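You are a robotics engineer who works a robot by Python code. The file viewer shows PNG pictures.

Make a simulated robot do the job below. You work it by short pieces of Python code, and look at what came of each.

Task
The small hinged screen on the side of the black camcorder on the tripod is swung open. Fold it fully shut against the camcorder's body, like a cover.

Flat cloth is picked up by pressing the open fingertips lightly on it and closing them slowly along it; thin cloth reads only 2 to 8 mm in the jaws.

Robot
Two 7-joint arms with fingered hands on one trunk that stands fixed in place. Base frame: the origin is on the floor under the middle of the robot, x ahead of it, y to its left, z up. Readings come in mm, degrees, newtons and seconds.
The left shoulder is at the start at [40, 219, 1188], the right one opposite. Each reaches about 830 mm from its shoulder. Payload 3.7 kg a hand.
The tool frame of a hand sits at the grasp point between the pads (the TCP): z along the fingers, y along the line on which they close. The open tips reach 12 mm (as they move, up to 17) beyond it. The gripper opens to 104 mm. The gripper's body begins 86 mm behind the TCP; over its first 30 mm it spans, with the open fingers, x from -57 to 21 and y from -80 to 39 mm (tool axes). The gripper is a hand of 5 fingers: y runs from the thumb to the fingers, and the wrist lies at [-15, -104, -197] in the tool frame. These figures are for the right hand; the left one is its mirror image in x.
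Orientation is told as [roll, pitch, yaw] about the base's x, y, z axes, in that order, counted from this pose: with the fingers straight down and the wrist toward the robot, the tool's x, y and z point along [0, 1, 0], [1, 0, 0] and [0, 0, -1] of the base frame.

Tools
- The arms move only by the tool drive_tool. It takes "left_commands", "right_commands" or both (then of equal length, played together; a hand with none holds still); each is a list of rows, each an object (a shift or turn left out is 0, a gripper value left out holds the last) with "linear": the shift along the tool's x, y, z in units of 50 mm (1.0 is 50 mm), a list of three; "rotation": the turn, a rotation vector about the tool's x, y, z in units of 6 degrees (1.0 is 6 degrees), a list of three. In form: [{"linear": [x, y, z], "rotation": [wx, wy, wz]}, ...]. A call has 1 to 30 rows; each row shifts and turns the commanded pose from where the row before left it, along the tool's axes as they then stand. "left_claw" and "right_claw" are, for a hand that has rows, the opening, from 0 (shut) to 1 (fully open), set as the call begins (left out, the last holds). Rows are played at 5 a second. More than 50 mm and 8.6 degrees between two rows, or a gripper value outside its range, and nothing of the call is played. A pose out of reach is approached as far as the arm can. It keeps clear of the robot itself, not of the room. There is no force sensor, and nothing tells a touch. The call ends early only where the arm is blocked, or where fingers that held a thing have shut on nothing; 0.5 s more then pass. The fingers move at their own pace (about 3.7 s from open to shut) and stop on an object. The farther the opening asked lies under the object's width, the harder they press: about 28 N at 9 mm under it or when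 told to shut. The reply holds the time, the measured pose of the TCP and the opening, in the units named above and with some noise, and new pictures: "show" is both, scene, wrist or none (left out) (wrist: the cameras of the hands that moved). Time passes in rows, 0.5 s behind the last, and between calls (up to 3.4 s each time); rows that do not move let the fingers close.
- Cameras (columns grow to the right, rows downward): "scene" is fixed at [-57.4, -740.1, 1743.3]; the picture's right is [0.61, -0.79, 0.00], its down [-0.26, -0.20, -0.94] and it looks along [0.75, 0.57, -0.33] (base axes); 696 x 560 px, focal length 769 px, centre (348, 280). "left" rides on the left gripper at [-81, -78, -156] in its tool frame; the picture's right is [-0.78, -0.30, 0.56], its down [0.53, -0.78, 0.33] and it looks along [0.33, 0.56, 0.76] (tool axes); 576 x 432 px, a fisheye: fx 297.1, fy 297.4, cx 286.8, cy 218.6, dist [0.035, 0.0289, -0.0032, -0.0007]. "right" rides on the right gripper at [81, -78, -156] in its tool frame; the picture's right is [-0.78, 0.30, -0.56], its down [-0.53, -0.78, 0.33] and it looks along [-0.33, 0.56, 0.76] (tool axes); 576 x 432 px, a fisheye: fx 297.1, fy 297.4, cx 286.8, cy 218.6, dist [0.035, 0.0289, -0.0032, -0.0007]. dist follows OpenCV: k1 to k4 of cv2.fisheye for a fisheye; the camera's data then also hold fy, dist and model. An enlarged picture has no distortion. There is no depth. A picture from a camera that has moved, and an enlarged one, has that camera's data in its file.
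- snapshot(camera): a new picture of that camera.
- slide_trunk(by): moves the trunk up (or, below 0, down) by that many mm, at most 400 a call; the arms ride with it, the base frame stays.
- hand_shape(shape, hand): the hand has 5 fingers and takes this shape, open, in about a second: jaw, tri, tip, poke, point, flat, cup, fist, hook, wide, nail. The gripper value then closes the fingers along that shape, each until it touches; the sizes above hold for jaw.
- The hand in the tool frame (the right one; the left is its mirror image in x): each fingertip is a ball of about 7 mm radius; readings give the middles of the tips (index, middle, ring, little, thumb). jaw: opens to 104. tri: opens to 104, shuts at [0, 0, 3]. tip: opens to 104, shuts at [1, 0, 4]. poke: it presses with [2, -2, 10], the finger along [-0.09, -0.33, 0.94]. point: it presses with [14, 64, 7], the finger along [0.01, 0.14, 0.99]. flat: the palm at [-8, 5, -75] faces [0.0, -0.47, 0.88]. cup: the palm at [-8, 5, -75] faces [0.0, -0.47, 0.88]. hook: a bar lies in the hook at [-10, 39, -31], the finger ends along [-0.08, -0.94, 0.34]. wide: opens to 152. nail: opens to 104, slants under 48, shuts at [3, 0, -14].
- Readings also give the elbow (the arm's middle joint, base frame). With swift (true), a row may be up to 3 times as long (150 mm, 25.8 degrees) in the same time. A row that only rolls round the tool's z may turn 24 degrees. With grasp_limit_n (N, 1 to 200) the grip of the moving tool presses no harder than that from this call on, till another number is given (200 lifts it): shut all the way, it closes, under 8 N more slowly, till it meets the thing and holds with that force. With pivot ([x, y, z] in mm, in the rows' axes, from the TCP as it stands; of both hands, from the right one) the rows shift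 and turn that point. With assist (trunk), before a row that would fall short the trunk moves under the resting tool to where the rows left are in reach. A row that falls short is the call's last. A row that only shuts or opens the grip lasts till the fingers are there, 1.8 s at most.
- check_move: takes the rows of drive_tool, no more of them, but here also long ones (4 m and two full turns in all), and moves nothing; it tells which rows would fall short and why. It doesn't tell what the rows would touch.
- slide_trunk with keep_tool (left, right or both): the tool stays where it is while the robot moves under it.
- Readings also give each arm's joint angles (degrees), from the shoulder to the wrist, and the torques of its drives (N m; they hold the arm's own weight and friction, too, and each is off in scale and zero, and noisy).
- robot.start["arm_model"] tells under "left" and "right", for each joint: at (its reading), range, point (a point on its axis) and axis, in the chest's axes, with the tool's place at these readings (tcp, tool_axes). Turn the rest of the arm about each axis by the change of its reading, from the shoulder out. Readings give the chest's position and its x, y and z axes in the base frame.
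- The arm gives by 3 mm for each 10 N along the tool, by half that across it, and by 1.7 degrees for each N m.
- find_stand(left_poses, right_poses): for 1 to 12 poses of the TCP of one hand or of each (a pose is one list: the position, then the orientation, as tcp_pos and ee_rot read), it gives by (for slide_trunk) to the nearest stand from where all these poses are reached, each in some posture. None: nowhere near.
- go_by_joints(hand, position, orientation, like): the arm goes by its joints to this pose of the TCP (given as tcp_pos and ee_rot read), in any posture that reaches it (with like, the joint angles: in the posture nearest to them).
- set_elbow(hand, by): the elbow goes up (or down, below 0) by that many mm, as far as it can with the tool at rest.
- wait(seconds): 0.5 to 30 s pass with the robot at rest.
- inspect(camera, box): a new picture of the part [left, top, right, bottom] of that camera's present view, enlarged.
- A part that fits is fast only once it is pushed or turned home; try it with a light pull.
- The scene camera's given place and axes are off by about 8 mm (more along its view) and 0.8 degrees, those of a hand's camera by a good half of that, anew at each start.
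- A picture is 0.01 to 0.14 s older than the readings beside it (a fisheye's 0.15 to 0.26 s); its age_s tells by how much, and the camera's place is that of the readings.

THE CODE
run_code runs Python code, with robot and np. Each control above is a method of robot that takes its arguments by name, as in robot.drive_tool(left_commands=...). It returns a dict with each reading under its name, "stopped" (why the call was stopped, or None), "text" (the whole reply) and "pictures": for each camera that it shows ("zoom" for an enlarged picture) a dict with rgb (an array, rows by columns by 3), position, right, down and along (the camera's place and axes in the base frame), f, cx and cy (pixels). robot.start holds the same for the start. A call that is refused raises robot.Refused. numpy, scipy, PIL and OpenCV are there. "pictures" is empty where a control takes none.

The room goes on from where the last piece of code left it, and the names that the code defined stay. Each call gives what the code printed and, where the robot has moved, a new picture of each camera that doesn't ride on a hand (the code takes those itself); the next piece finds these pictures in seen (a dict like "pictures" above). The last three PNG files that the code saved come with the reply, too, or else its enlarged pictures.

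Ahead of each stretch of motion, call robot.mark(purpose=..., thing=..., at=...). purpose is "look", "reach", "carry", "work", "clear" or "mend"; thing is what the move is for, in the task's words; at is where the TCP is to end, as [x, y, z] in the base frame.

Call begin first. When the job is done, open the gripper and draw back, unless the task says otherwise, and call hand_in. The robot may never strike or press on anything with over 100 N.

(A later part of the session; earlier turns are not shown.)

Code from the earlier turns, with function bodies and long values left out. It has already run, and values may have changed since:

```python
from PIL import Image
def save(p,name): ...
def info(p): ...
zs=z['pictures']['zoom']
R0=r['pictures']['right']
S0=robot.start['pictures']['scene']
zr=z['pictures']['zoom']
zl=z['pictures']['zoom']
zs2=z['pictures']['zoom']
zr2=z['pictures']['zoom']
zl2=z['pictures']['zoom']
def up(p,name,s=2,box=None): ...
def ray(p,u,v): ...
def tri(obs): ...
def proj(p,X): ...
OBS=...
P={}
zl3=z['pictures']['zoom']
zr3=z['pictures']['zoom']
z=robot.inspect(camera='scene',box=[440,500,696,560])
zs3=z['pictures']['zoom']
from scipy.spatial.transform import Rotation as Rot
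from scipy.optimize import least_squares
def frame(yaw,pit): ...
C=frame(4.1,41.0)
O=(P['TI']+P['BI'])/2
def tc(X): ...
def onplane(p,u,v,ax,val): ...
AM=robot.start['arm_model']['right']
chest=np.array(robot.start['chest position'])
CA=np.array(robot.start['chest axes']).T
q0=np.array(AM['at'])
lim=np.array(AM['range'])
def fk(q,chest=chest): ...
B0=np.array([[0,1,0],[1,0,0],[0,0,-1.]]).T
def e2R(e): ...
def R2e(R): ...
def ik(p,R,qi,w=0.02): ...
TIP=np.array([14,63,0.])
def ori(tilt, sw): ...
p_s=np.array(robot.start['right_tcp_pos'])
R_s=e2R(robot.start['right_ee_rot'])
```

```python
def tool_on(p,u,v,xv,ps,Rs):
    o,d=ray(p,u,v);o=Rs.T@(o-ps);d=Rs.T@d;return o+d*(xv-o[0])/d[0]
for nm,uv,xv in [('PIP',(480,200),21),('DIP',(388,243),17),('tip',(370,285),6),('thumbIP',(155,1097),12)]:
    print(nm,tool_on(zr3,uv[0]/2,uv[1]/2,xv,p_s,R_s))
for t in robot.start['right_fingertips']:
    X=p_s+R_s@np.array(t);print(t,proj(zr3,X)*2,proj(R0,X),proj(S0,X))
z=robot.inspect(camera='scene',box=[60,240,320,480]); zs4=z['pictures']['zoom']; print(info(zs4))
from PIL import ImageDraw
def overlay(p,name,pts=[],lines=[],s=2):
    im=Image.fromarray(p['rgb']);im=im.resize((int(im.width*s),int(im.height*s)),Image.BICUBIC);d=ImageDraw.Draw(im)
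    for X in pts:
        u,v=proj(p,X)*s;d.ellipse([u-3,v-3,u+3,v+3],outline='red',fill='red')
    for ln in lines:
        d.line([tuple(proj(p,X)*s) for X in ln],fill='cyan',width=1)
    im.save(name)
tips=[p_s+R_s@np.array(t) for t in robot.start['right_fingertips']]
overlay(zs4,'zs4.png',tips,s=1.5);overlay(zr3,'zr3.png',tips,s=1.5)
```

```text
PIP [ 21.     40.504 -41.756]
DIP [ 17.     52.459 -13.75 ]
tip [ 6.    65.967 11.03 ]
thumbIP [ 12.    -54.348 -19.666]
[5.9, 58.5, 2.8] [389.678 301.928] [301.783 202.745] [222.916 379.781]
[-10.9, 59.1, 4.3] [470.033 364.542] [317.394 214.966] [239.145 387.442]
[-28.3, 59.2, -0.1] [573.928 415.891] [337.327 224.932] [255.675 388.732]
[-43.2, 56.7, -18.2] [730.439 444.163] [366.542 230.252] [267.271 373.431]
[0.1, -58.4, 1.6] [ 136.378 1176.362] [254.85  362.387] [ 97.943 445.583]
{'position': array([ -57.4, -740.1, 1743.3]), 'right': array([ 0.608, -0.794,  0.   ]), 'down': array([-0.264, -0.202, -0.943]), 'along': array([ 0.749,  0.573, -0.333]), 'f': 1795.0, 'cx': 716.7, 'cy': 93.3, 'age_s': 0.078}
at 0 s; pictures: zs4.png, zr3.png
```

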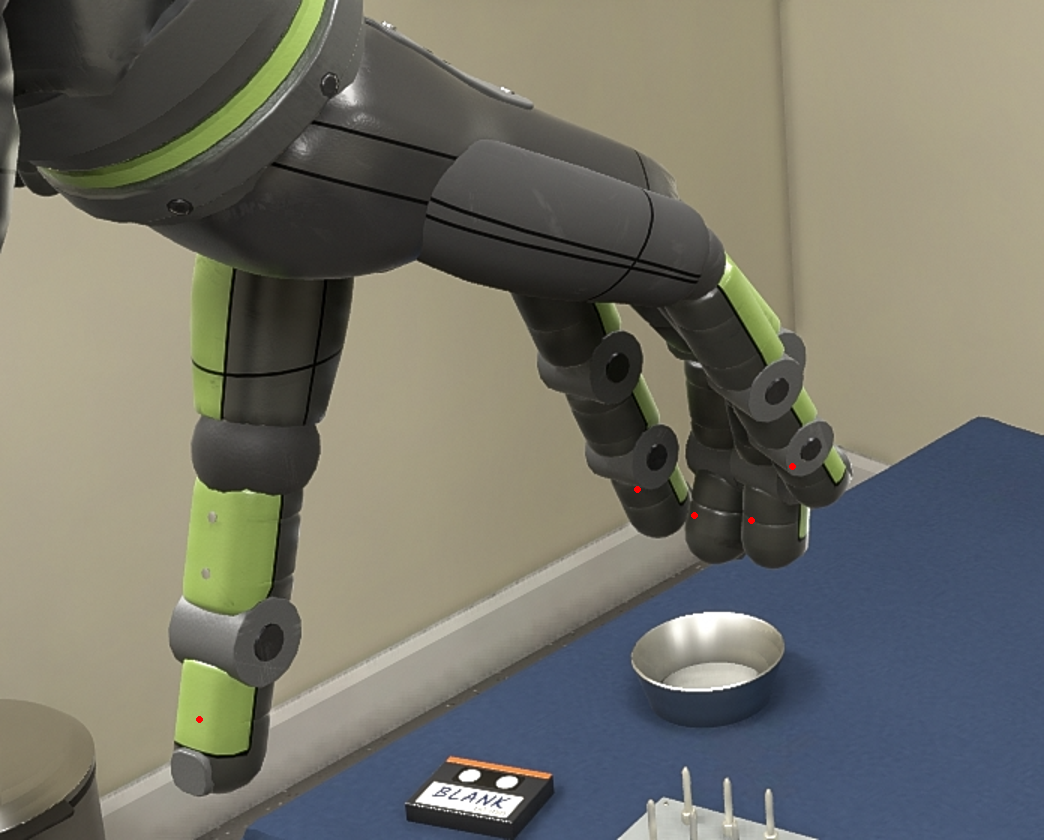

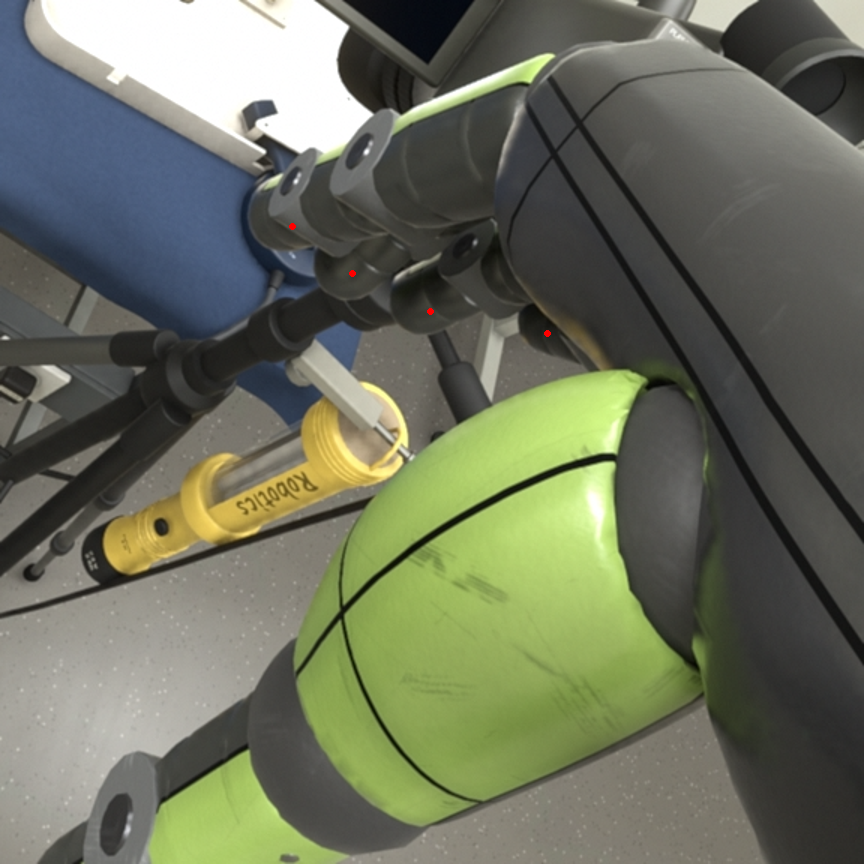

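```python
import time
def ori3(tilt,sw,roll): return ori(tilt,sw)@Rot.from_euler('z',roll,degrees=True).as_matrix()
AX=[np.array(a)/np.linalg.norm(a) for a in AM['axis']];PT=[np.array(p) for p in AM['point']]
KK=[np.array([[0,-a[2],a[1]],[a[2],0,-a[0]],[-a[1],a[0],0]]) for a in AX]
def fkJ(q,ch):
    R=CA.copy();t=ch.copy();pts=[];ax=[]
    for i in range(7):
        pts.append(R@PT[i]+t);ax.append(R@AX[i]);th=np.radians(q[i]-q0[i])
        Ri=np.eye(3)+np.sin(th)*KK[i]+(1-np.cos(th))*KK[i]@KK[i]
        t=R@(PT[i]-Ri@PT[i])+t;R=R@Ri
    p=R@np.array(AM['tcp'])+t;pts=np.array(pts);ax=np.array(ax)
    return p,R@np.array(AM['tool_axes']).T,pts,np.r_[np.cross(ax,p-pts).T,300*ax.T]*np.pi/180
def ik2(p,R,q,ch=chest,n=25):
    q=q.copy()
    for it in range(n):
        pp,RR,pts,J=fkJ(q,ch);e=np.r_[p-pp,300*Rot.from_matrix(R@RR.T).as_rotvec()]
        Ji=J.T@np.linalg.inv(J@J.T+0.01*np.eye(6))
        g=np.clip(lim[:,0]+20-q,0,None)-np.clip(q-lim[:,1]+20,0,None)
        dq=Ji@e+(np.eye(7)-Ji@J)@g*(0.3 if it<n-4 else 0)
        dq*=min(1,8/np.abs(dq).max());q=np.clip(q+dq,lim[:,0],lim[:,1])
    return q,np.linalg.norm(e),pts
def marg(q): return min((q-lim[:,0]).min(),(lim[:,1]-q).min())
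res=[];t0=time.time()
for tilt in (-45,-30,-15,0,15,30):
  for sw in (0,10):
   for roll in (-90,-60,-30,0,30,60,90):
    R=ori3(tilt,sw,roll);p=O+C@np.array([32,66,8])-R@TIP
    q=q0.copy();rv=Rot.from_matrix(R@R_s.T).as_rotvec()
    for s in np.linspace(0.2,1,5):
        q,e,pts=ik2(p_s+(p-p_s)*s,Rot.from_rotvec(rv*s).as_matrix()@R_s,q)
    if e<2: print(tilt,sw,roll,'rot',round(np.degrees(np.linalg.norm(rv))),R2e(R).round(),'q',q.round(),'m',round(marg(q)),'elb',pts[3].round(),'wr',pts[5].round())
print(time.time()-t0)
```

```text
-45 0 -30 rot 151 [-166.   57.  -36.] q [-51. 145.  63.  91.  35. -94. -80.] m 2 elb [ 256. -388. 1348.] wr [ 468. -185. 1348.]
-45 0 0 rot 140 [-135.   41.    4.] q [-41. 131.  53. 107.  27. -77. -52.] m 16 elb [ 194. -447. 1346.] wr [ 407. -245. 1330.]
-45 0 30 rot 130 [-124.   18.   26.] q [-28. 125.  29. 115.   1. -63.  -9.] m 22 elb [ 143. -473. 1347.] wr [ 377. -310. 1278.]
-45 0 60 rot 124 [-123.   -8.   42.] q [-33. 120.  20. 112. -33. -67.  35.] m 27 elb [ 146. -488. 1317.] wr [ 385. -360. 1206.]
-45 0 90 rot 122 [-129.  -32.   61.] q [-49. 128.  19.  99. -46. -90.  74.] m 17 elb [ 205. -464. 1304.] wr [ 430. -383. 1134.]
-45 10 -30 rot 153 [-167.   65.  -32.] q [-49. 142.  66.  90.  44. -89. -89.] m 5 elb [ 241. -401. 1352.] wr [ 456. -204. 1383.]
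-45 10 0 rot 139 [-128.   48.   15.] q [-36. 129.  53. 105.  40. -68. -61.] m 18 elb [ 174. -455. 1351.] wr [ 400. -269. 1368.]
-45 10 30 rot 127 [-116.   22.   34.] q [-23. 120.  32. 113.  15. -49. -21.] m 27 elb [ 121. -489. 1333.] wr [ 369. -332. 1315.]
-45 10 60 rot 118 [-114.   -5.   47.] q [-29. 111.  28. 113. -27. -49.  27.] m 31 elb [ 115. -511. 1285.] wr [ 372. -377. 1239.]
-45 10 90 rot 115 [-119.  -32.   61.] q [-45. 118.  25. 104. -49. -74.  73.] m 21 elb [ 165. -493. 1287.] wr [ 409. -390. 1161.]
-30 0 0 rot 126 [-120.   41.    4.] q [-47. 137.  63.  98.  36. -87. -50.] m 10 elb [ 224. -422. 1348.] wr [ 435. -218. 1364.]
-30 0 30 rot 117 [-113.   14.   19.] q [-36. 129.  43. 112.  17. -76. -11.] m 18 elb [ 176. -455. 1350.] wr [ 394. -265. 1302.]
-30 0 60 rot 113 [-113.  -14.   31.] q [-37. 129.  27. 114. -12. -81.  32.] m 18 elb [ 178. -460. 1341.] wr [ 394. -301. 1222.]
-30 0 90 rot 113 [-120.  -41.   45.] q [-53. 132.  28. 104. -29. -99.  65.] m 13 elb [ 227. -446. 1307.] wr [ 435. -316. 1145.]
-30 10 0 rot 124 [-112.   45.   16.] q [-42. 134.  63.  96.  47. -79. -57.] m 13 elb [ 203. -435. 1354.] wr [ 423. -247. 1397.]
-30 10 30 rot 113 [-106.   17.   28.] q [-27. 127.  38. 111.  26. -63. -14.] m 20 elb [ 146. -464. 1359.] wr [ 382. -292. 1334.]
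-30 10 60 rot 106 [-105.  -12.   35.] q [-28. 125.  23. 116.  -7. -68.  34.] m 22 elb [ 146. -472. 1346.] wr [ 378. -321. 1251.]
-30 10 90 rot 105 [-110.  -41.   45.] q [-45. 129.  25. 109. -26. -89.  70.] m 18 elb [ 199. -459. 1321.] wr [ 412. -325. 1170.]
-15 0 0 rot 112 [-105.   41.    4.] q [-49. 144.  67.  85.  45. -94. -47.] m 3 elb [ 246. -391. 1357.] wr [ 467. -203. 1402.]
-15 0 30 rot 104 [-102.   12.   12.] q [-44. 134.  56. 104.  28. -88. -11.] m 13 elb [ 210. -434. 1348.] wr [ 419. -229. 1333.]
-15 0 60 rot 101 [-102.  -18.   18.] q [-46. 133.  43. 111.   4. -93.  27.] m 14 elb [ 211. -442. 1334.] wr [ 413. -248. 1248.]
-15 0 90 rot 105 [-107.  -47.   26.] q [ -57.  138.   39.  103.  -12. -107.   60.] m 8 elb [ 253. -420. 1309.] wr [ 451. -255. 1168.]
-15 10 0 rot 110 [-96.  43.  17.] q [-46. 139.  69.  85.  53. -87. -53.] m 8 elb [ 227. -411. 1358.] wr [ 451. -235. 1429.]
-15 10 30 rot 99 [-95.  13.  20.] q [-36. 131.  51. 105.  37. -76. -12.] m 16 elb [ 178. -448. 1358.] wr [ 403. -260. 1360.]
-15 10 60 rot 95 [-95. -17.  23.] q [-36. 130.  37. 114.  10. -81.  31.] m 17 elb [ 178. -454. 1351.] wr [ 394. -271. 1273.]
-15 10 90 rot 97 [-97. -47.  26.] q [ -51.  134.   37.  108.   -8. -100.   64.] m 13 elb [ 228. -437. 1321.] wr [ 427. -265. 1192.]
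0 0 30 rot 91 [-90.  11.   4.] q [-48. 141.  64.  93.  38. -96.  -9.] m 6 elb [ 236. -406. 1353.] wr [ 450. -205. 1370.]
0 0 60 rot 91 [-90. -19.   4.] q [ -49.  140.   52.  103.   19. -102.   27.] m 7 elb [ 239. -410. 1344.] wr [ 441. -206. 1283.]
0 0 90 rot 98 [-90. -49.   4.] q [ -57.  147.   44.   96.    7. -114.   61.] m 0 elb [ 277. -381. 1323.] wr [ 477. -203. 1203.]
0 10 0 rot 96 [-81.  40.  17.] q [-48. 145.  71.  71.  60. -92. -49.] m 2 elb [ 245. -383. 1366.] wr [ 479. -235. 1462.]
0 10 30 rot 86 [-83.  10.  13.] q [-42. 136.  61.  96.  45. -86. -10.] m 11 elb [ 207. -428. 1358.] wr [ 428. -237. 1391.]
0 10 60 rot 84 [-83. -19.   9.] q [-44. 134.  52. 107.  23. -93.  29.] m 13 elb [ 212. -434. 1346.] wr [ 418. -229. 1304.]
0 10 90 rot 90 [-80. -49.   4.] q [ -53.  142.   45.  102.   10. -108.   65.] m 5 elb [ 255. -402. 1333.] wr [ 452. -213. 1225.]
15 10 30 rot 73 [-72.  10.   5.] q [-46. 141.  67.  84.  52. -94.  -6.] m 6 elb [ 231. -403. 1362.] wr [ 457. -226. 1425.]
15 10 60 rot 74 [-71. -19.  -4.] q [ -47.  141.   59.   96.   36. -101.   32.] m 6 elb [ 237. -403. 1355.] wr [ 448. -199. 1342.]
2.5589382648468018
at 0 s; pictures: none, as the robot has not moved
```

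```python
def rows_from(p,R,poses):
    rows=[]
    for pn,Rn in poses:
        rows.append({'linear':(R.T@(pn-p)/50).tolist(),'rotation':(np.degrees(Rot.from_matrix(R.T@Rn).as_rotvec())/6).tolist()});p,R=pn,Rn
    return rows
def slerp(Ra,Rb,s): return Rot.from_rotvec(Rot.from_matrix(Rb@Ra.T).as_rotvec()*s).as_matrix()@Ra
def tp(c,R): return (O+C@np.array(c,float)-R@TIP,R)
Ra=ori3(-3,6,35);Rb=ori3(-3,0,35)
tip0=tc(p_s+R_s@TIP);print(tip0,R2e(Ra))
def ease(n,a=0.25):
    t=(np.arange(n)+0.5)/n;v=np.minimum(1,np.minimum(t,1-t)/a);return np.cumsum(v)/v.sum()
pre=np.array([5,112,16.])
app=[tp(tip0+(pre-tip0)*s,slerp(R_s,Ra,s)) for s in ease(16)]
rest=[tp([32,95,16],Ra),tp([32,66,16],Ra)]+[tp([8-80*np.cos(np.radians(a)),-16+80*np.sin(np.radians(a)),16],slerp(Ra,Rb,(90-a)/80)) for a in (90,70,50,30,10)]+[tp([-80,80,16],Rb)]
rows=rows_from(p_s,R_s,app+rest)
print(max(np.linalg.norm(r['linear']) for r in rows[:16])*50,max(np.linalg.norm(r['rotation']) for r in rows)*6)
print(robot.check_move(right_commands=rows)['text'])
q=q0.copy()
for p,R in app+rest:
    q,e,pts=ik2(p,R,q);print(q.round(),round(e,1),pts[3].round(),pts[5].round(),'cam',(p+R@np.array([81,-78,-156])).round())
```

```text
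[-308.551  146.259  -66.554] [-88.312   6.059  10.771]
26.738591469214306 7.471452760143738
every row is in reach
right fingertips at the last pose, as now bent (base frame): [[539.0, -385.0, 1399.0], [542.0, -385.0, 1416.0], [543.0, -380.0, 1433.0], [541.0, -360.0, 1447.0], [424.0, -395.0, 1418.0]]
[  15.  139.   38.   72.  132. -107.   14.] 0.0 [ -10. -416. 1431.] [ 147. -359. 1673.] cam [ 173. -263. 1630.]
[  14.  139.   39.   73.  130. -106.   13.] 0.0 [  -5. -415. 1432.] [ 156. -351. 1669.] cam [ 182. -257. 1622.]
[  12.  139.   41.   76.  126. -105.   12.] 0.0 [   4. -416. 1434.] [ 171. -338. 1662.] cam [ 195. -248. 1608.]
[   9.  139.   44.   79.  120. -103.   10.] 0.0 [  17. -416. 1435.] [ 191. -319. 1650.] cam [ 214. -236. 1586.]
[   4.  138.   48.   82.  113. -102.    9.] 0.0 [  35. -418. 1435.] [ 214. -298. 1634.] cam [ 236. -223. 1560.]
[  -0.  138.   51.   86.  106. -101.    8.] 0.0 [  54. -419. 1434.] [ 236. -278. 1615.] cam [ 258. -213. 1532.]
[  -5.  138.   55.   89.   99. -100.    7.] 0.0 [  74. -419. 1431.] [ 258. -259. 1593.] cam [ 279. -205. 1503.]
[-10. 138.  58.  92.  91. -99.   6.] 0.0 [  95. -419. 1427.] [ 280. -242. 1569.] cam [ 301. -199. 1472.]
[-16. 138.  60.  95.  83. -99.   5.] 0.0 [ 116. -419. 1422.] [ 302. -226. 1543.] cam [ 322. -196. 1441.]
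[-21. 138.  62.  98.  75. -99.   3.] 0.0 [ 139. -418. 1414.] [ 323. -213. 1514.] cam [ 343. -195. 1410.]
[-27. 138.  64.  99.  66. -99.   2.] 0.0 [ 161. -416. 1405.] [ 344. -201. 1484.] cam [ 365. -197. 1378.]
[-33. 139.  66. 101.  57. -99.  -1.] 0.0 [ 183. -415. 1392.] [ 365. -193. 1452.] cam [ 386. -202. 1347.]
[-39. 139.  67. 101.  49. -99.  -3.] 0.0 [ 203. -414. 1378.] [ 384. -187. 1424.] cam [ 405. -208. 1320.]
[-43. 139.  69. 101.  42. -99.  -5.] 0.0 [ 218. -414. 1364.] [ 397. -184. 1403.] cam [ 419. -213. 1301.]
[-47. 139.  71. 101.  38. -99.  -7.] 0.0 [ 227. -414. 1354.] [ 405. -183. 1390.] cam [ 427. -217. 1290.]
[-47. 139.  71. 101.  37. -98.  -8.] 0.0 [ 229. -414. 1352.] [ 407. -183. 1386.] cam [ 430. -218. 1286.]
[-49. 138.  68.  98.  35. -94.  -6.] 0.0 [ 234. -416. 1343.] [ 429. -199. 1368.] cam [ 452. -233. 1269.]
[-48. 135.  67.  98.  34. -91.  -8.] 0.0 [ 222. -431. 1338.] [ 431. -228. 1368.] cam [ 454. -262. 1269.]
[-47. 132.  69. 100.  34. -93. -11.] 0.0 [ 212. -440. 1337.] [ 413. -231. 1384.] cam [ 436. -266. 1284.]
[-45. 131.  71. 102.  34. -96. -14.] 0.0 [ 203. -445. 1338.] [ 396. -232. 1399.] cam [ 418. -269. 1300.]
[-43. 129.  71. 104.  35. -96. -17.] 0.0 [ 190. -453. 1340.] [ 382. -243. 1411.] cam [ 404. -282. 1313.]
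[-40. 126.  70. 104.  34. -96. -19.] 0.0 [ 176. -463. 1338.] [ 373. -261. 1419.] cam [ 395. -302. 1322.]
[-39. 124.  69. 103.  33. -94. -22.] 0.0 [ 166. -472. 1331.] [ 371. -283. 1422.] cam [ 392. -326. 1325.]
[ -35.  135.   67.  106.   40. -103.  -14.] 0.0 [ 183. -431. 1375.] [ 359. -202. 1428.] cam [ 380. -245. 1331.]
at 0 s; pictures: scene
```

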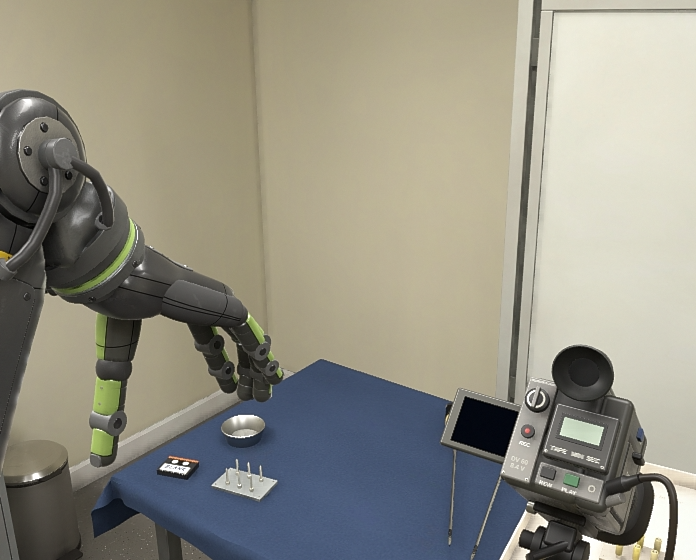

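```python
robot.mark(purpose='reach',thing="the camcorder's hinged screen",at=app[-1][0].round().tolist())
r=robot.hand_shape(shape='point',hand='right');print(r['right_fingertips'],r['right_tcp_pos'],r['right_ee_rot'])
def pose(r): return np.array(r['right_tcp_pos']),e2R(r['right_ee_rot'])
r=robot.drive_tool(right_commands=rows_from(p_s,R_s,app),show='wrist');print(r['text'])
cmd=app[-1];print(cmd[0],R2e(cmd[1]))
R1=r['pictures']['right'];up(R1,'r1.png');r1=r
def tipc(r):
    p,R=pose(r);return [tc(p+R@np.array(t)).round(1) for t in r['right_fingertips']]
print(tipc(r))
```

```text
[[14.8, 65.5, -0.6], [-10.5, -7.6, -51.7], [-25.5, -10.3, -60.3], [-38.3, -11.2, -61.8], [18.6, 32.4, -28.3]] [248.5, -346.3, 1477.0] [0.2, 0.0, -0.1]
t: 5.8
left_tcp_pos: [294.5, -36.7, 1477.2]
left_ee_rot: [0.0, 0.0, 0.1]
left_finger_gap: 103.8
left_shape: jaw
left_fingertips: [[-5.8, 58.1, 2.9], [11.5, 58.9, 4.1], [28.0, 60.1, 0.3], [43.2, 56.8, -19.8], [0.5, -59.4, 2.4]]
left_joint angles: [161.0, 0.4, -85.3, 53.4, -63.9, 113.0, -120.1]
left_joint torques: [5.94, 4.53, 1.67, -3.99, -0.57, -0.38, 0.05]
left_elbow: [141.1, 201.7, 1488.4]
right_tcp_pos: [544.4, -357.3, 1355.8]
right_ee_rot: [-88.1, 6.0, 10.8]
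right_finger_gap: 96.1
right_shape: point
right_fingertips: [[13.5, 62.2, 0.3], [-10.0, -7.2, -56.4], [-24.8, -9.9, -63.5], [-36.7, -9.8, -67.1], [17.5, 30.5, -27.2]]
right_joint angles: [-37.6, 142.6, 57.6, 100.9, 44.4, -93.0, -1.0]
right_joint torques: [17.3, 4.45, 3.82, -3.87, -0.85, -0.18, 0.02]
right_elbow: [209.5, -397.8, 1387.0]
right joints allow a turn about the tool's z of: [60.0, -40.0]
trunk travel left (down, up): [-424.0, 47.0]
chest position: [1.5, -1.4, 1186.4]
chest axes: [[1.0, 0.0, -0.0014], [0.0, 1.0, 0.0013], [0.0014, -0.0013, 1.0]]
[ 543.89  -357.418 1354.087] [-88.312   6.059  10.771]
[array([  3.3, 111.8,  17.7]), array([-72.7, 159.5,  -5.3]), array([-84.1, 166. ,   4.9]), array([-91.2, 169.3,  14.6]), array([-23.1, 135.5,  -5. ])]
at 6 s; pictures: scene, r1.png
```

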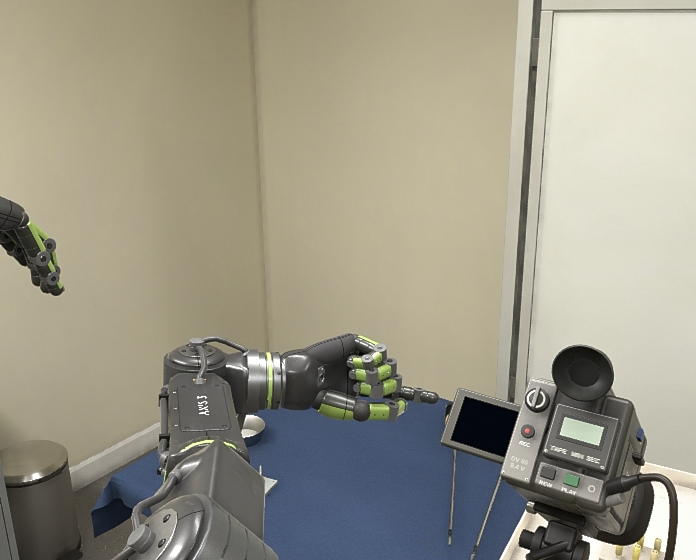

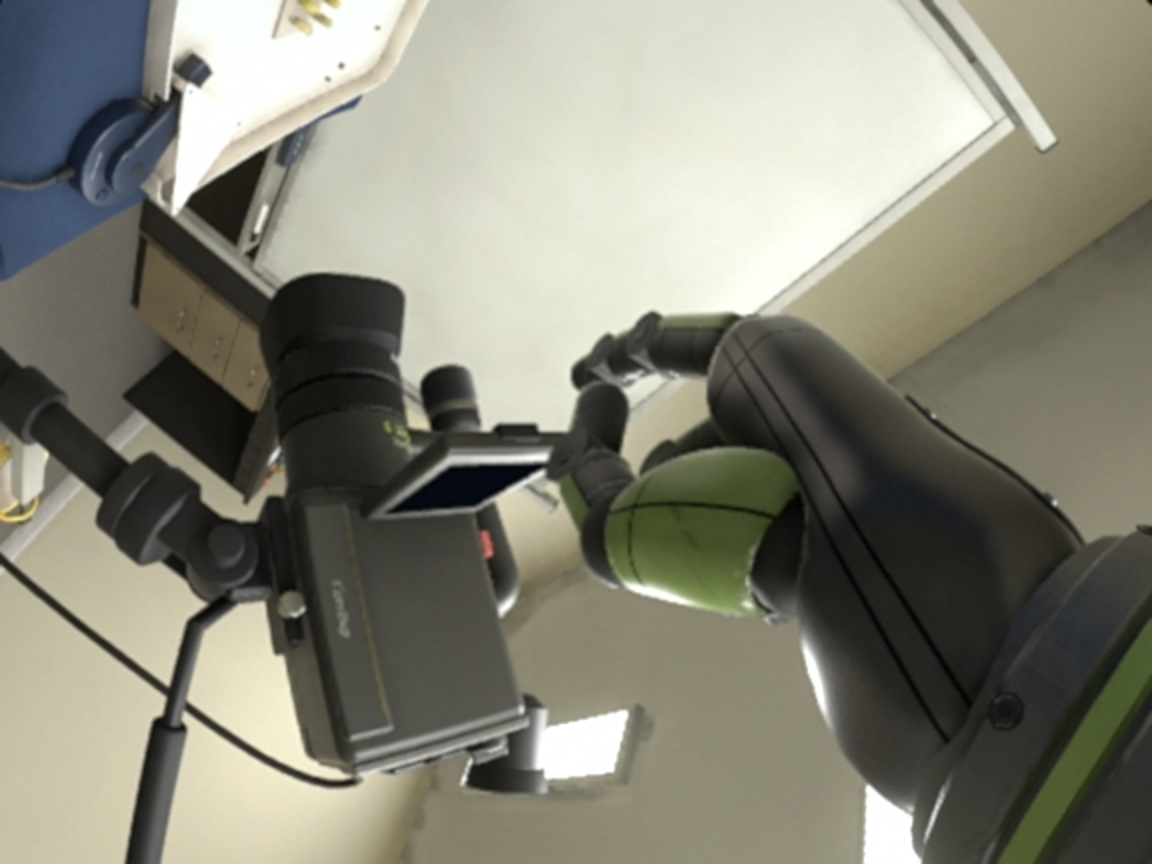

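```python
z=robot.inspect(camera='right',box=[165,150,335,300]); a1=z['pictures']['zoom']; print(info(a1)); up(a1,'a1.png')
z=robot.inspect(camera='right',box=[125,225,295,405]); a2=z['pictures']['zoom']; print(info(a2)); up(a2,'a2.png')
z=robot.inspect(camera='scene',box=[330,320,530,480]); a3=z['pictures']['zoom']; print(info(a3)); up(a3,'a3.png',2)
```

```text
{'position': array([ 431.6, -215.8, 1288.9]), 'right': array([0.272, 0.592, 0.759]), 'down': array([-0.64 , -0.477,  0.602]), 'along': array([ 0.718, -0.65 ,  0.249]), 'f': 946.6, 'cx': 417.6, 'cy': 264.9, 'age_s': 0.186}
{'position': array([ 431.6, -215.8, 1288.9]), 'right': array([0.272, 0.592, 0.759]), 'down': array([-0.64 , -0.477,  0.602]), 'along': array([ 0.718, -0.65 ,  0.249]), 'f': 757.0, 'cx': 533.2, 'cy': -16.5, 'age_s': 0.186}
{'position': array([ -57.4, -740.1, 1743.3]), 'right': array([ 0.608, -0.794,  0.   ]), 'down': array([-0.264, -0.202, -0.943]), 'along': array([ 0.749,  0.573, -0.333]), 'f': 2677.1, 'cx': 62.6, 'cy': -137.6, 'age_s': 0.077}
at 6 s; pictures: a1.png, a2.png, a3.png
```

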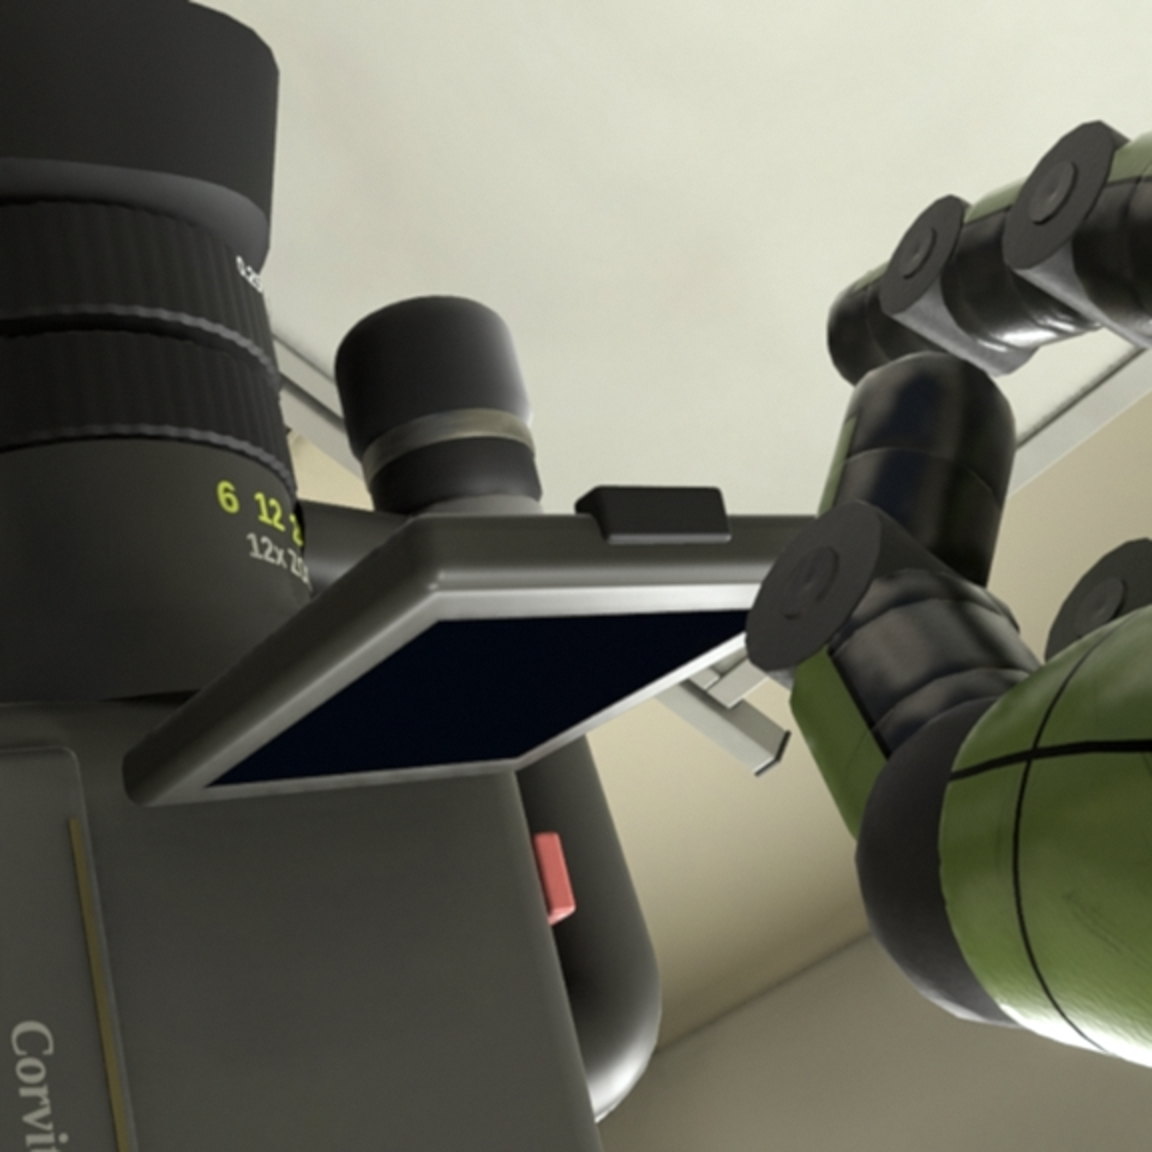

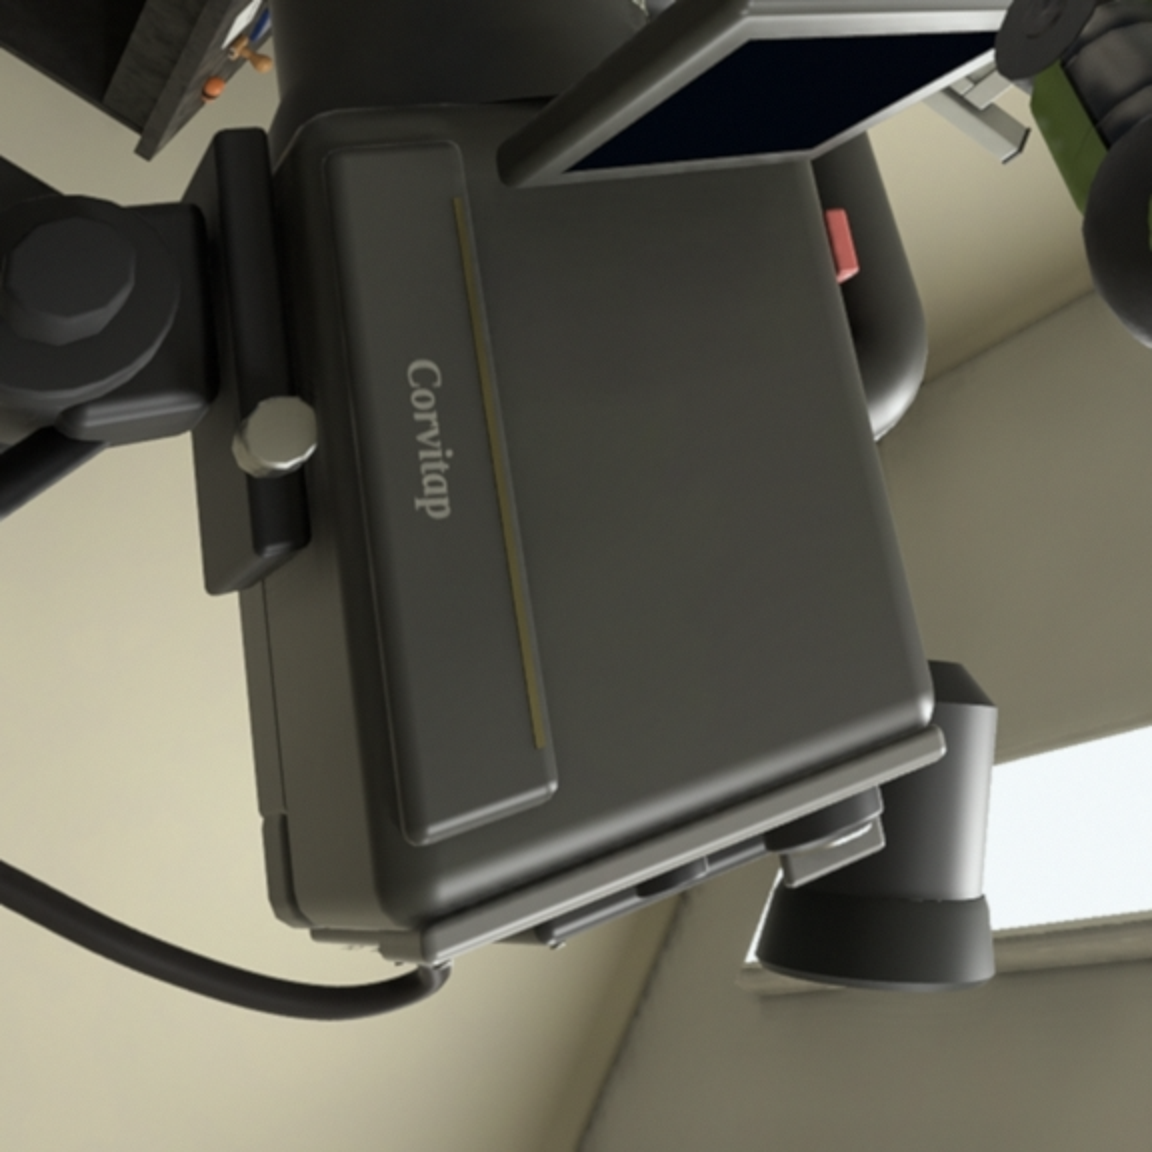

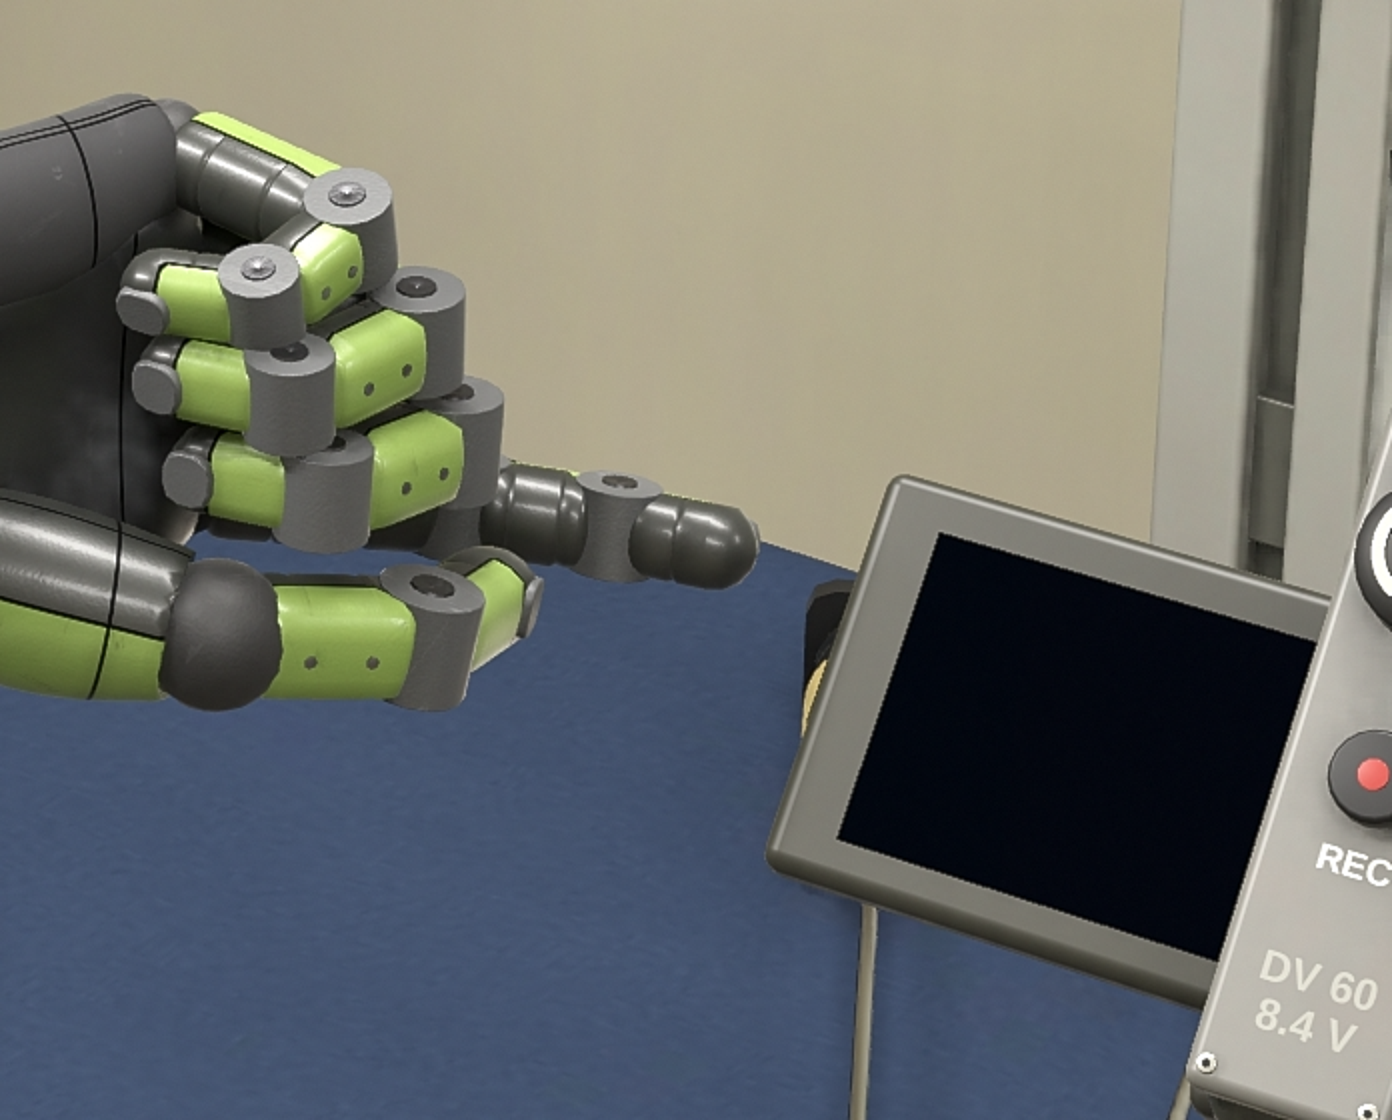

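```python
p1,R1t=pose(r1)
def camof(p):
    if abs(p['position'][0]+57.4)<1: return 0
    return 2 if (p['position'][1]>-130 and p['position'][2]>1600) else 1
def corr(p,x=None):
    x=CX if x is None else x
    k=camof(p);M=np.c_[p['right'],p['down'],p['along']]
    M2=M@Rot.from_rotvec(np.radians(x[6*k+3:6*k+6])).as_matrix();q=dict(p)
    q['position']=p['position']+M@x[6*k:6*k+3];q['right'],q['down'],q['along']=M2.T;return q
OB={k:list(v) for k,v in OBS.items()}
OB['BO'].append((a1,440/2,621/2));OB['BI'].append((a1,203/2,787/2));OB['TI'].append((a1,518/2,758/2))
OB['goldrear']=[(a2,540/2,748/2),(zl3,524/2,689/2)]
OB['plateTL']=[(zs2,500,53),(zl3,538/2,306/2),(zr3,890/2,27/2),(a2,943/2,750/2)]
OB['plateBL']=[(zs2,373,470),(zl3,664/2,665/2),(a2,427/2,962/2)]
OB['logoC']=[(a2,423/2,360/2),(zl3,330/2,868/2)]
OB['knob']=[(a2,281/2,433/2),(zl3,407/2,875/2)]
ft0=[p_s+R_s@np.array(t) for t in robot.start['right_fingertips']];ft1=[p1+R1t@np.array(t) for t in r1['right_fingertips']]
KN=[(zs4,657/1.5,508/1.5,ft0[0]),(zs4,715/1.5,533/1.5,ft0[1]),(zs4,775/1.5,538/1.5,ft0[2]),(zs4,820/1.5,480/1.5,ft0[3]),(zs4,228/1.5,757/1.5,ft0[4]),(a3,357,272.5,ft1[0]),(a3,245,296,ft1[4]),
    (zr3,288/1.5,211/1.5,ft0[0]),(zr3,353/1.5,261/1.5,ft0[1]),(zr3,428/1.5,296/1.5,ft0[2]),(a1,446,169,ft1[0])]
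keys=list(OB)
def rres(p,u,v,X):
    o,d=ray(p,u,v);return np.cross(X-o,d)
def f(x):
    out=[x[:18]/np.array([5,5,8,.5,.5,.5]+[3,3,4,.3,.3,.3]*2)]
    for i,k in enumerate(keys):
        for p,u,v in OB[k]: out.append(rres(corr(p,x),u,v,x[18+3*i:21+3*i])/(0.5 if k in OBS else 1.0))
    for p,u,v,X in KN: out.append(rres(corr(p,x),u,v,X)/1.2)
    return np.concatenate(out)
s=least_squares(f,np.r_[np.zeros(18),np.concatenate([tri(OB[k])[0] for k in keys])]);CX=s.x[:18];print(CX.reshape(3,6),s.cost)
Q={k:s.x[18+3*i:21+3*i] for i,k in enumerate(keys)}
for k in keys: print(k,Q[k],tc(Q[k]),tri([(corr(p),u,v) for p,u,v in OB[k]])[1])
print([round(np.linalg.norm(rres(corr(p),u,v,X)),1) for p,u,v,X in KN])
```

```text
[[-4.201 -2.343  6.311 -0.034 -0.082  0.761]
 [-1.707  3.008  2.495  0.292  0.47   0.298]
 [ 2.052 -0.37  -2.633  0.129  0.064 -0.04 ]] 19.44071872755447
TO [ 600.077 -385.269 1352.155] [-12.249  72.687  25.697] [0.1, 0.1, 0.1]
BO [ 566.626 -387.656 1315.649] [-13.609  72.698 -23.857] [0.4, 0.3, 0.1, 0.3]
TI [ 609.141 -457.553 1348.099] [-6.665 -0.06  25.176] [0.3, 0.8, 0.7]
BI [ 576.737 -460.418 1311.15 ] [ -6.972  -0.601 -24.049] [0.2, 0.2, 0.0]
rec [ 500.043 -499.688 1397.505] [-123.479  -34.288  -10.905] [0.1, 0.1]
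scr1 [ 475.86  -490.968 1365.192] [-120.013  -23.861  -50.708] [0.2, 0.2]
scr2 [ 477.454 -511.719 1365.404] [-120.072  -44.673  -50.478] [0.1, 0.1]
scr3 [ 490.003 -521.843 1390.812] [-127.841  -55.667  -23.565] [0.1, 0.1]
scr4 [ 493.2   -568.376 1390.717] [-127.883 -102.31   -23.727] [0.1, 0.1]
lcdTL [ 511.933 -527.042 1414.94 ] [-127.442  -62.421    8.751] [0.6, 0.6]
lcdTR [ 514.26  -559.916 1414.897] [-127.436  -95.377    8.699] [0.2, 0.2]
lcdBR [ 503.367 -560.947 1403.176] [-128.002  -95.627   -7.323] [0.2, 0.2]
lcdBL [ 500.814 -527.84  1403.258] [-128.192  -62.422   -7.379] [0.2, 0.2]
goldrear [ 503.37  -481.43  1360.789] [-95.901 -16.314 -35.582] [0.2, 0.2]
plateTL [ 535.691 -483.645 1430.134] [-117.184  -20.834   37.801] [0.6, 1.2, 0.9, 0.3]
plateBL [ 474.989 -488.537 1362.31 ] [-118.647  -21.373  -53.338] [0.9, 0.9, 1.1]
logoC [ 544.492 -478.683 1311.592] [-32.52  -16.514 -45.673] [0.3, 0.3]
knob [ 528.38  -492.94  1300.627] [-38.225 -29.583 -65.16 ] [0.3, 0.3]
[np.float64(0.8), np.float64(0.8), np.float64(0.5), np.float64(0.9), np.float64(1.6), np.float64(2.2), np.float64(0.8), np.float64(1.2), np.float64(0.4), np.float64(1.4), np.float64(1.1)]
at 6 s; pictures: none, as the robot has not moved
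```

```python
C=frame(3.95,41.9);O=(Q['TI']+Q['BI'])/2
for k in keys: print(k,tc(Q[k]))
def W(c): return O+C@np.array(c,float)
A1,A2,A3,ZL3,ZR2,ZL2=[corr(p) for p in (a1,a2,a3,zl3,zr2,zl2)]
print('gold front',onplane(A2,229,99,1,-16.4),'rear',onplane(A2,270,374,1,-16.4))
def dn(th): t=np.radians(th);return np.array([-np.cos(t),np.sin(t),0]),np.array([np.sin(t),np.cos(t),0])
def boxl(o,a,b,c,ra,rb,rc):
    V=lambda i,j,k:W(o+a*ra[i]+b*rb[j]+c*rc[k]);Ls=[]
    for i in (0,1):
        for j in (0,1): Ls+=[[V(0,i,j),V(1,i,j)],[V(i,0,j),V(i,1,j)],[V(i,j,0),V(i,j,1)]]
    return Ls
E=np.eye(3);d,n=dn(85.2)
Ls=boxl(np.zeros(3),d,n,E[2],(-11,84),(0.3,12.3),(-31.5,32.5))+boxl(np.zeros(3),E[0],E[1],E[2],(-106,20),(-19,-30),(-60,37))
overlay(A1,'o1.png',[],Ls,1.7);overlay(ZL3,'o2.png',[],Ls,1.7);overlay(A2,'o3.png',[],Ls,1.7)
print(tipc(r1))
```

```text
TO [-5.967 73.049 24.917]
BO [ -6.548  72.973 -24.652]
TI [-0.234  0.313 24.611]
BI [  0.234  -0.313 -24.611]
rec [-116.399  -34.207  -13.24 ]
scr1 [-112.329  -23.842  -53.002]
scr2 [-112.351  -44.654  -52.737]
scr3 [-120.52   -55.617  -25.93 ]
scr4 [-120.468 -102.26   -26.011]
lcdTL [-120.616  -62.315    6.4  ]
lcdTR [-120.545  -95.271    6.406]
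lcdBR [-120.859  -95.549   -9.622]
lcdBL [-121.112  -62.345   -9.739]
goldrear [-88.472 -16.221 -37.512]
plateTL [-110.896  -20.658   35.535]
plateBL [-110.926  -21.356  -55.615]
logoC [-24.941 -16.314 -46.606]
knob [-30.313 -29.427 -66.157]
gold front [  2.51  -16.4   -37.219] rear [-88.551 -16.4   -37.667]
[array([  9.7, 112.1,  17.1]), array([-66. , 159.7,  -7.2]), array([-77.6, 166.1,   2.8]), array([-84.9, 169.5,  12.4]), array([-16.5, 135.8,  -6.1])]
at 6 s; pictures: o1.png, o2.png, o3.png
```

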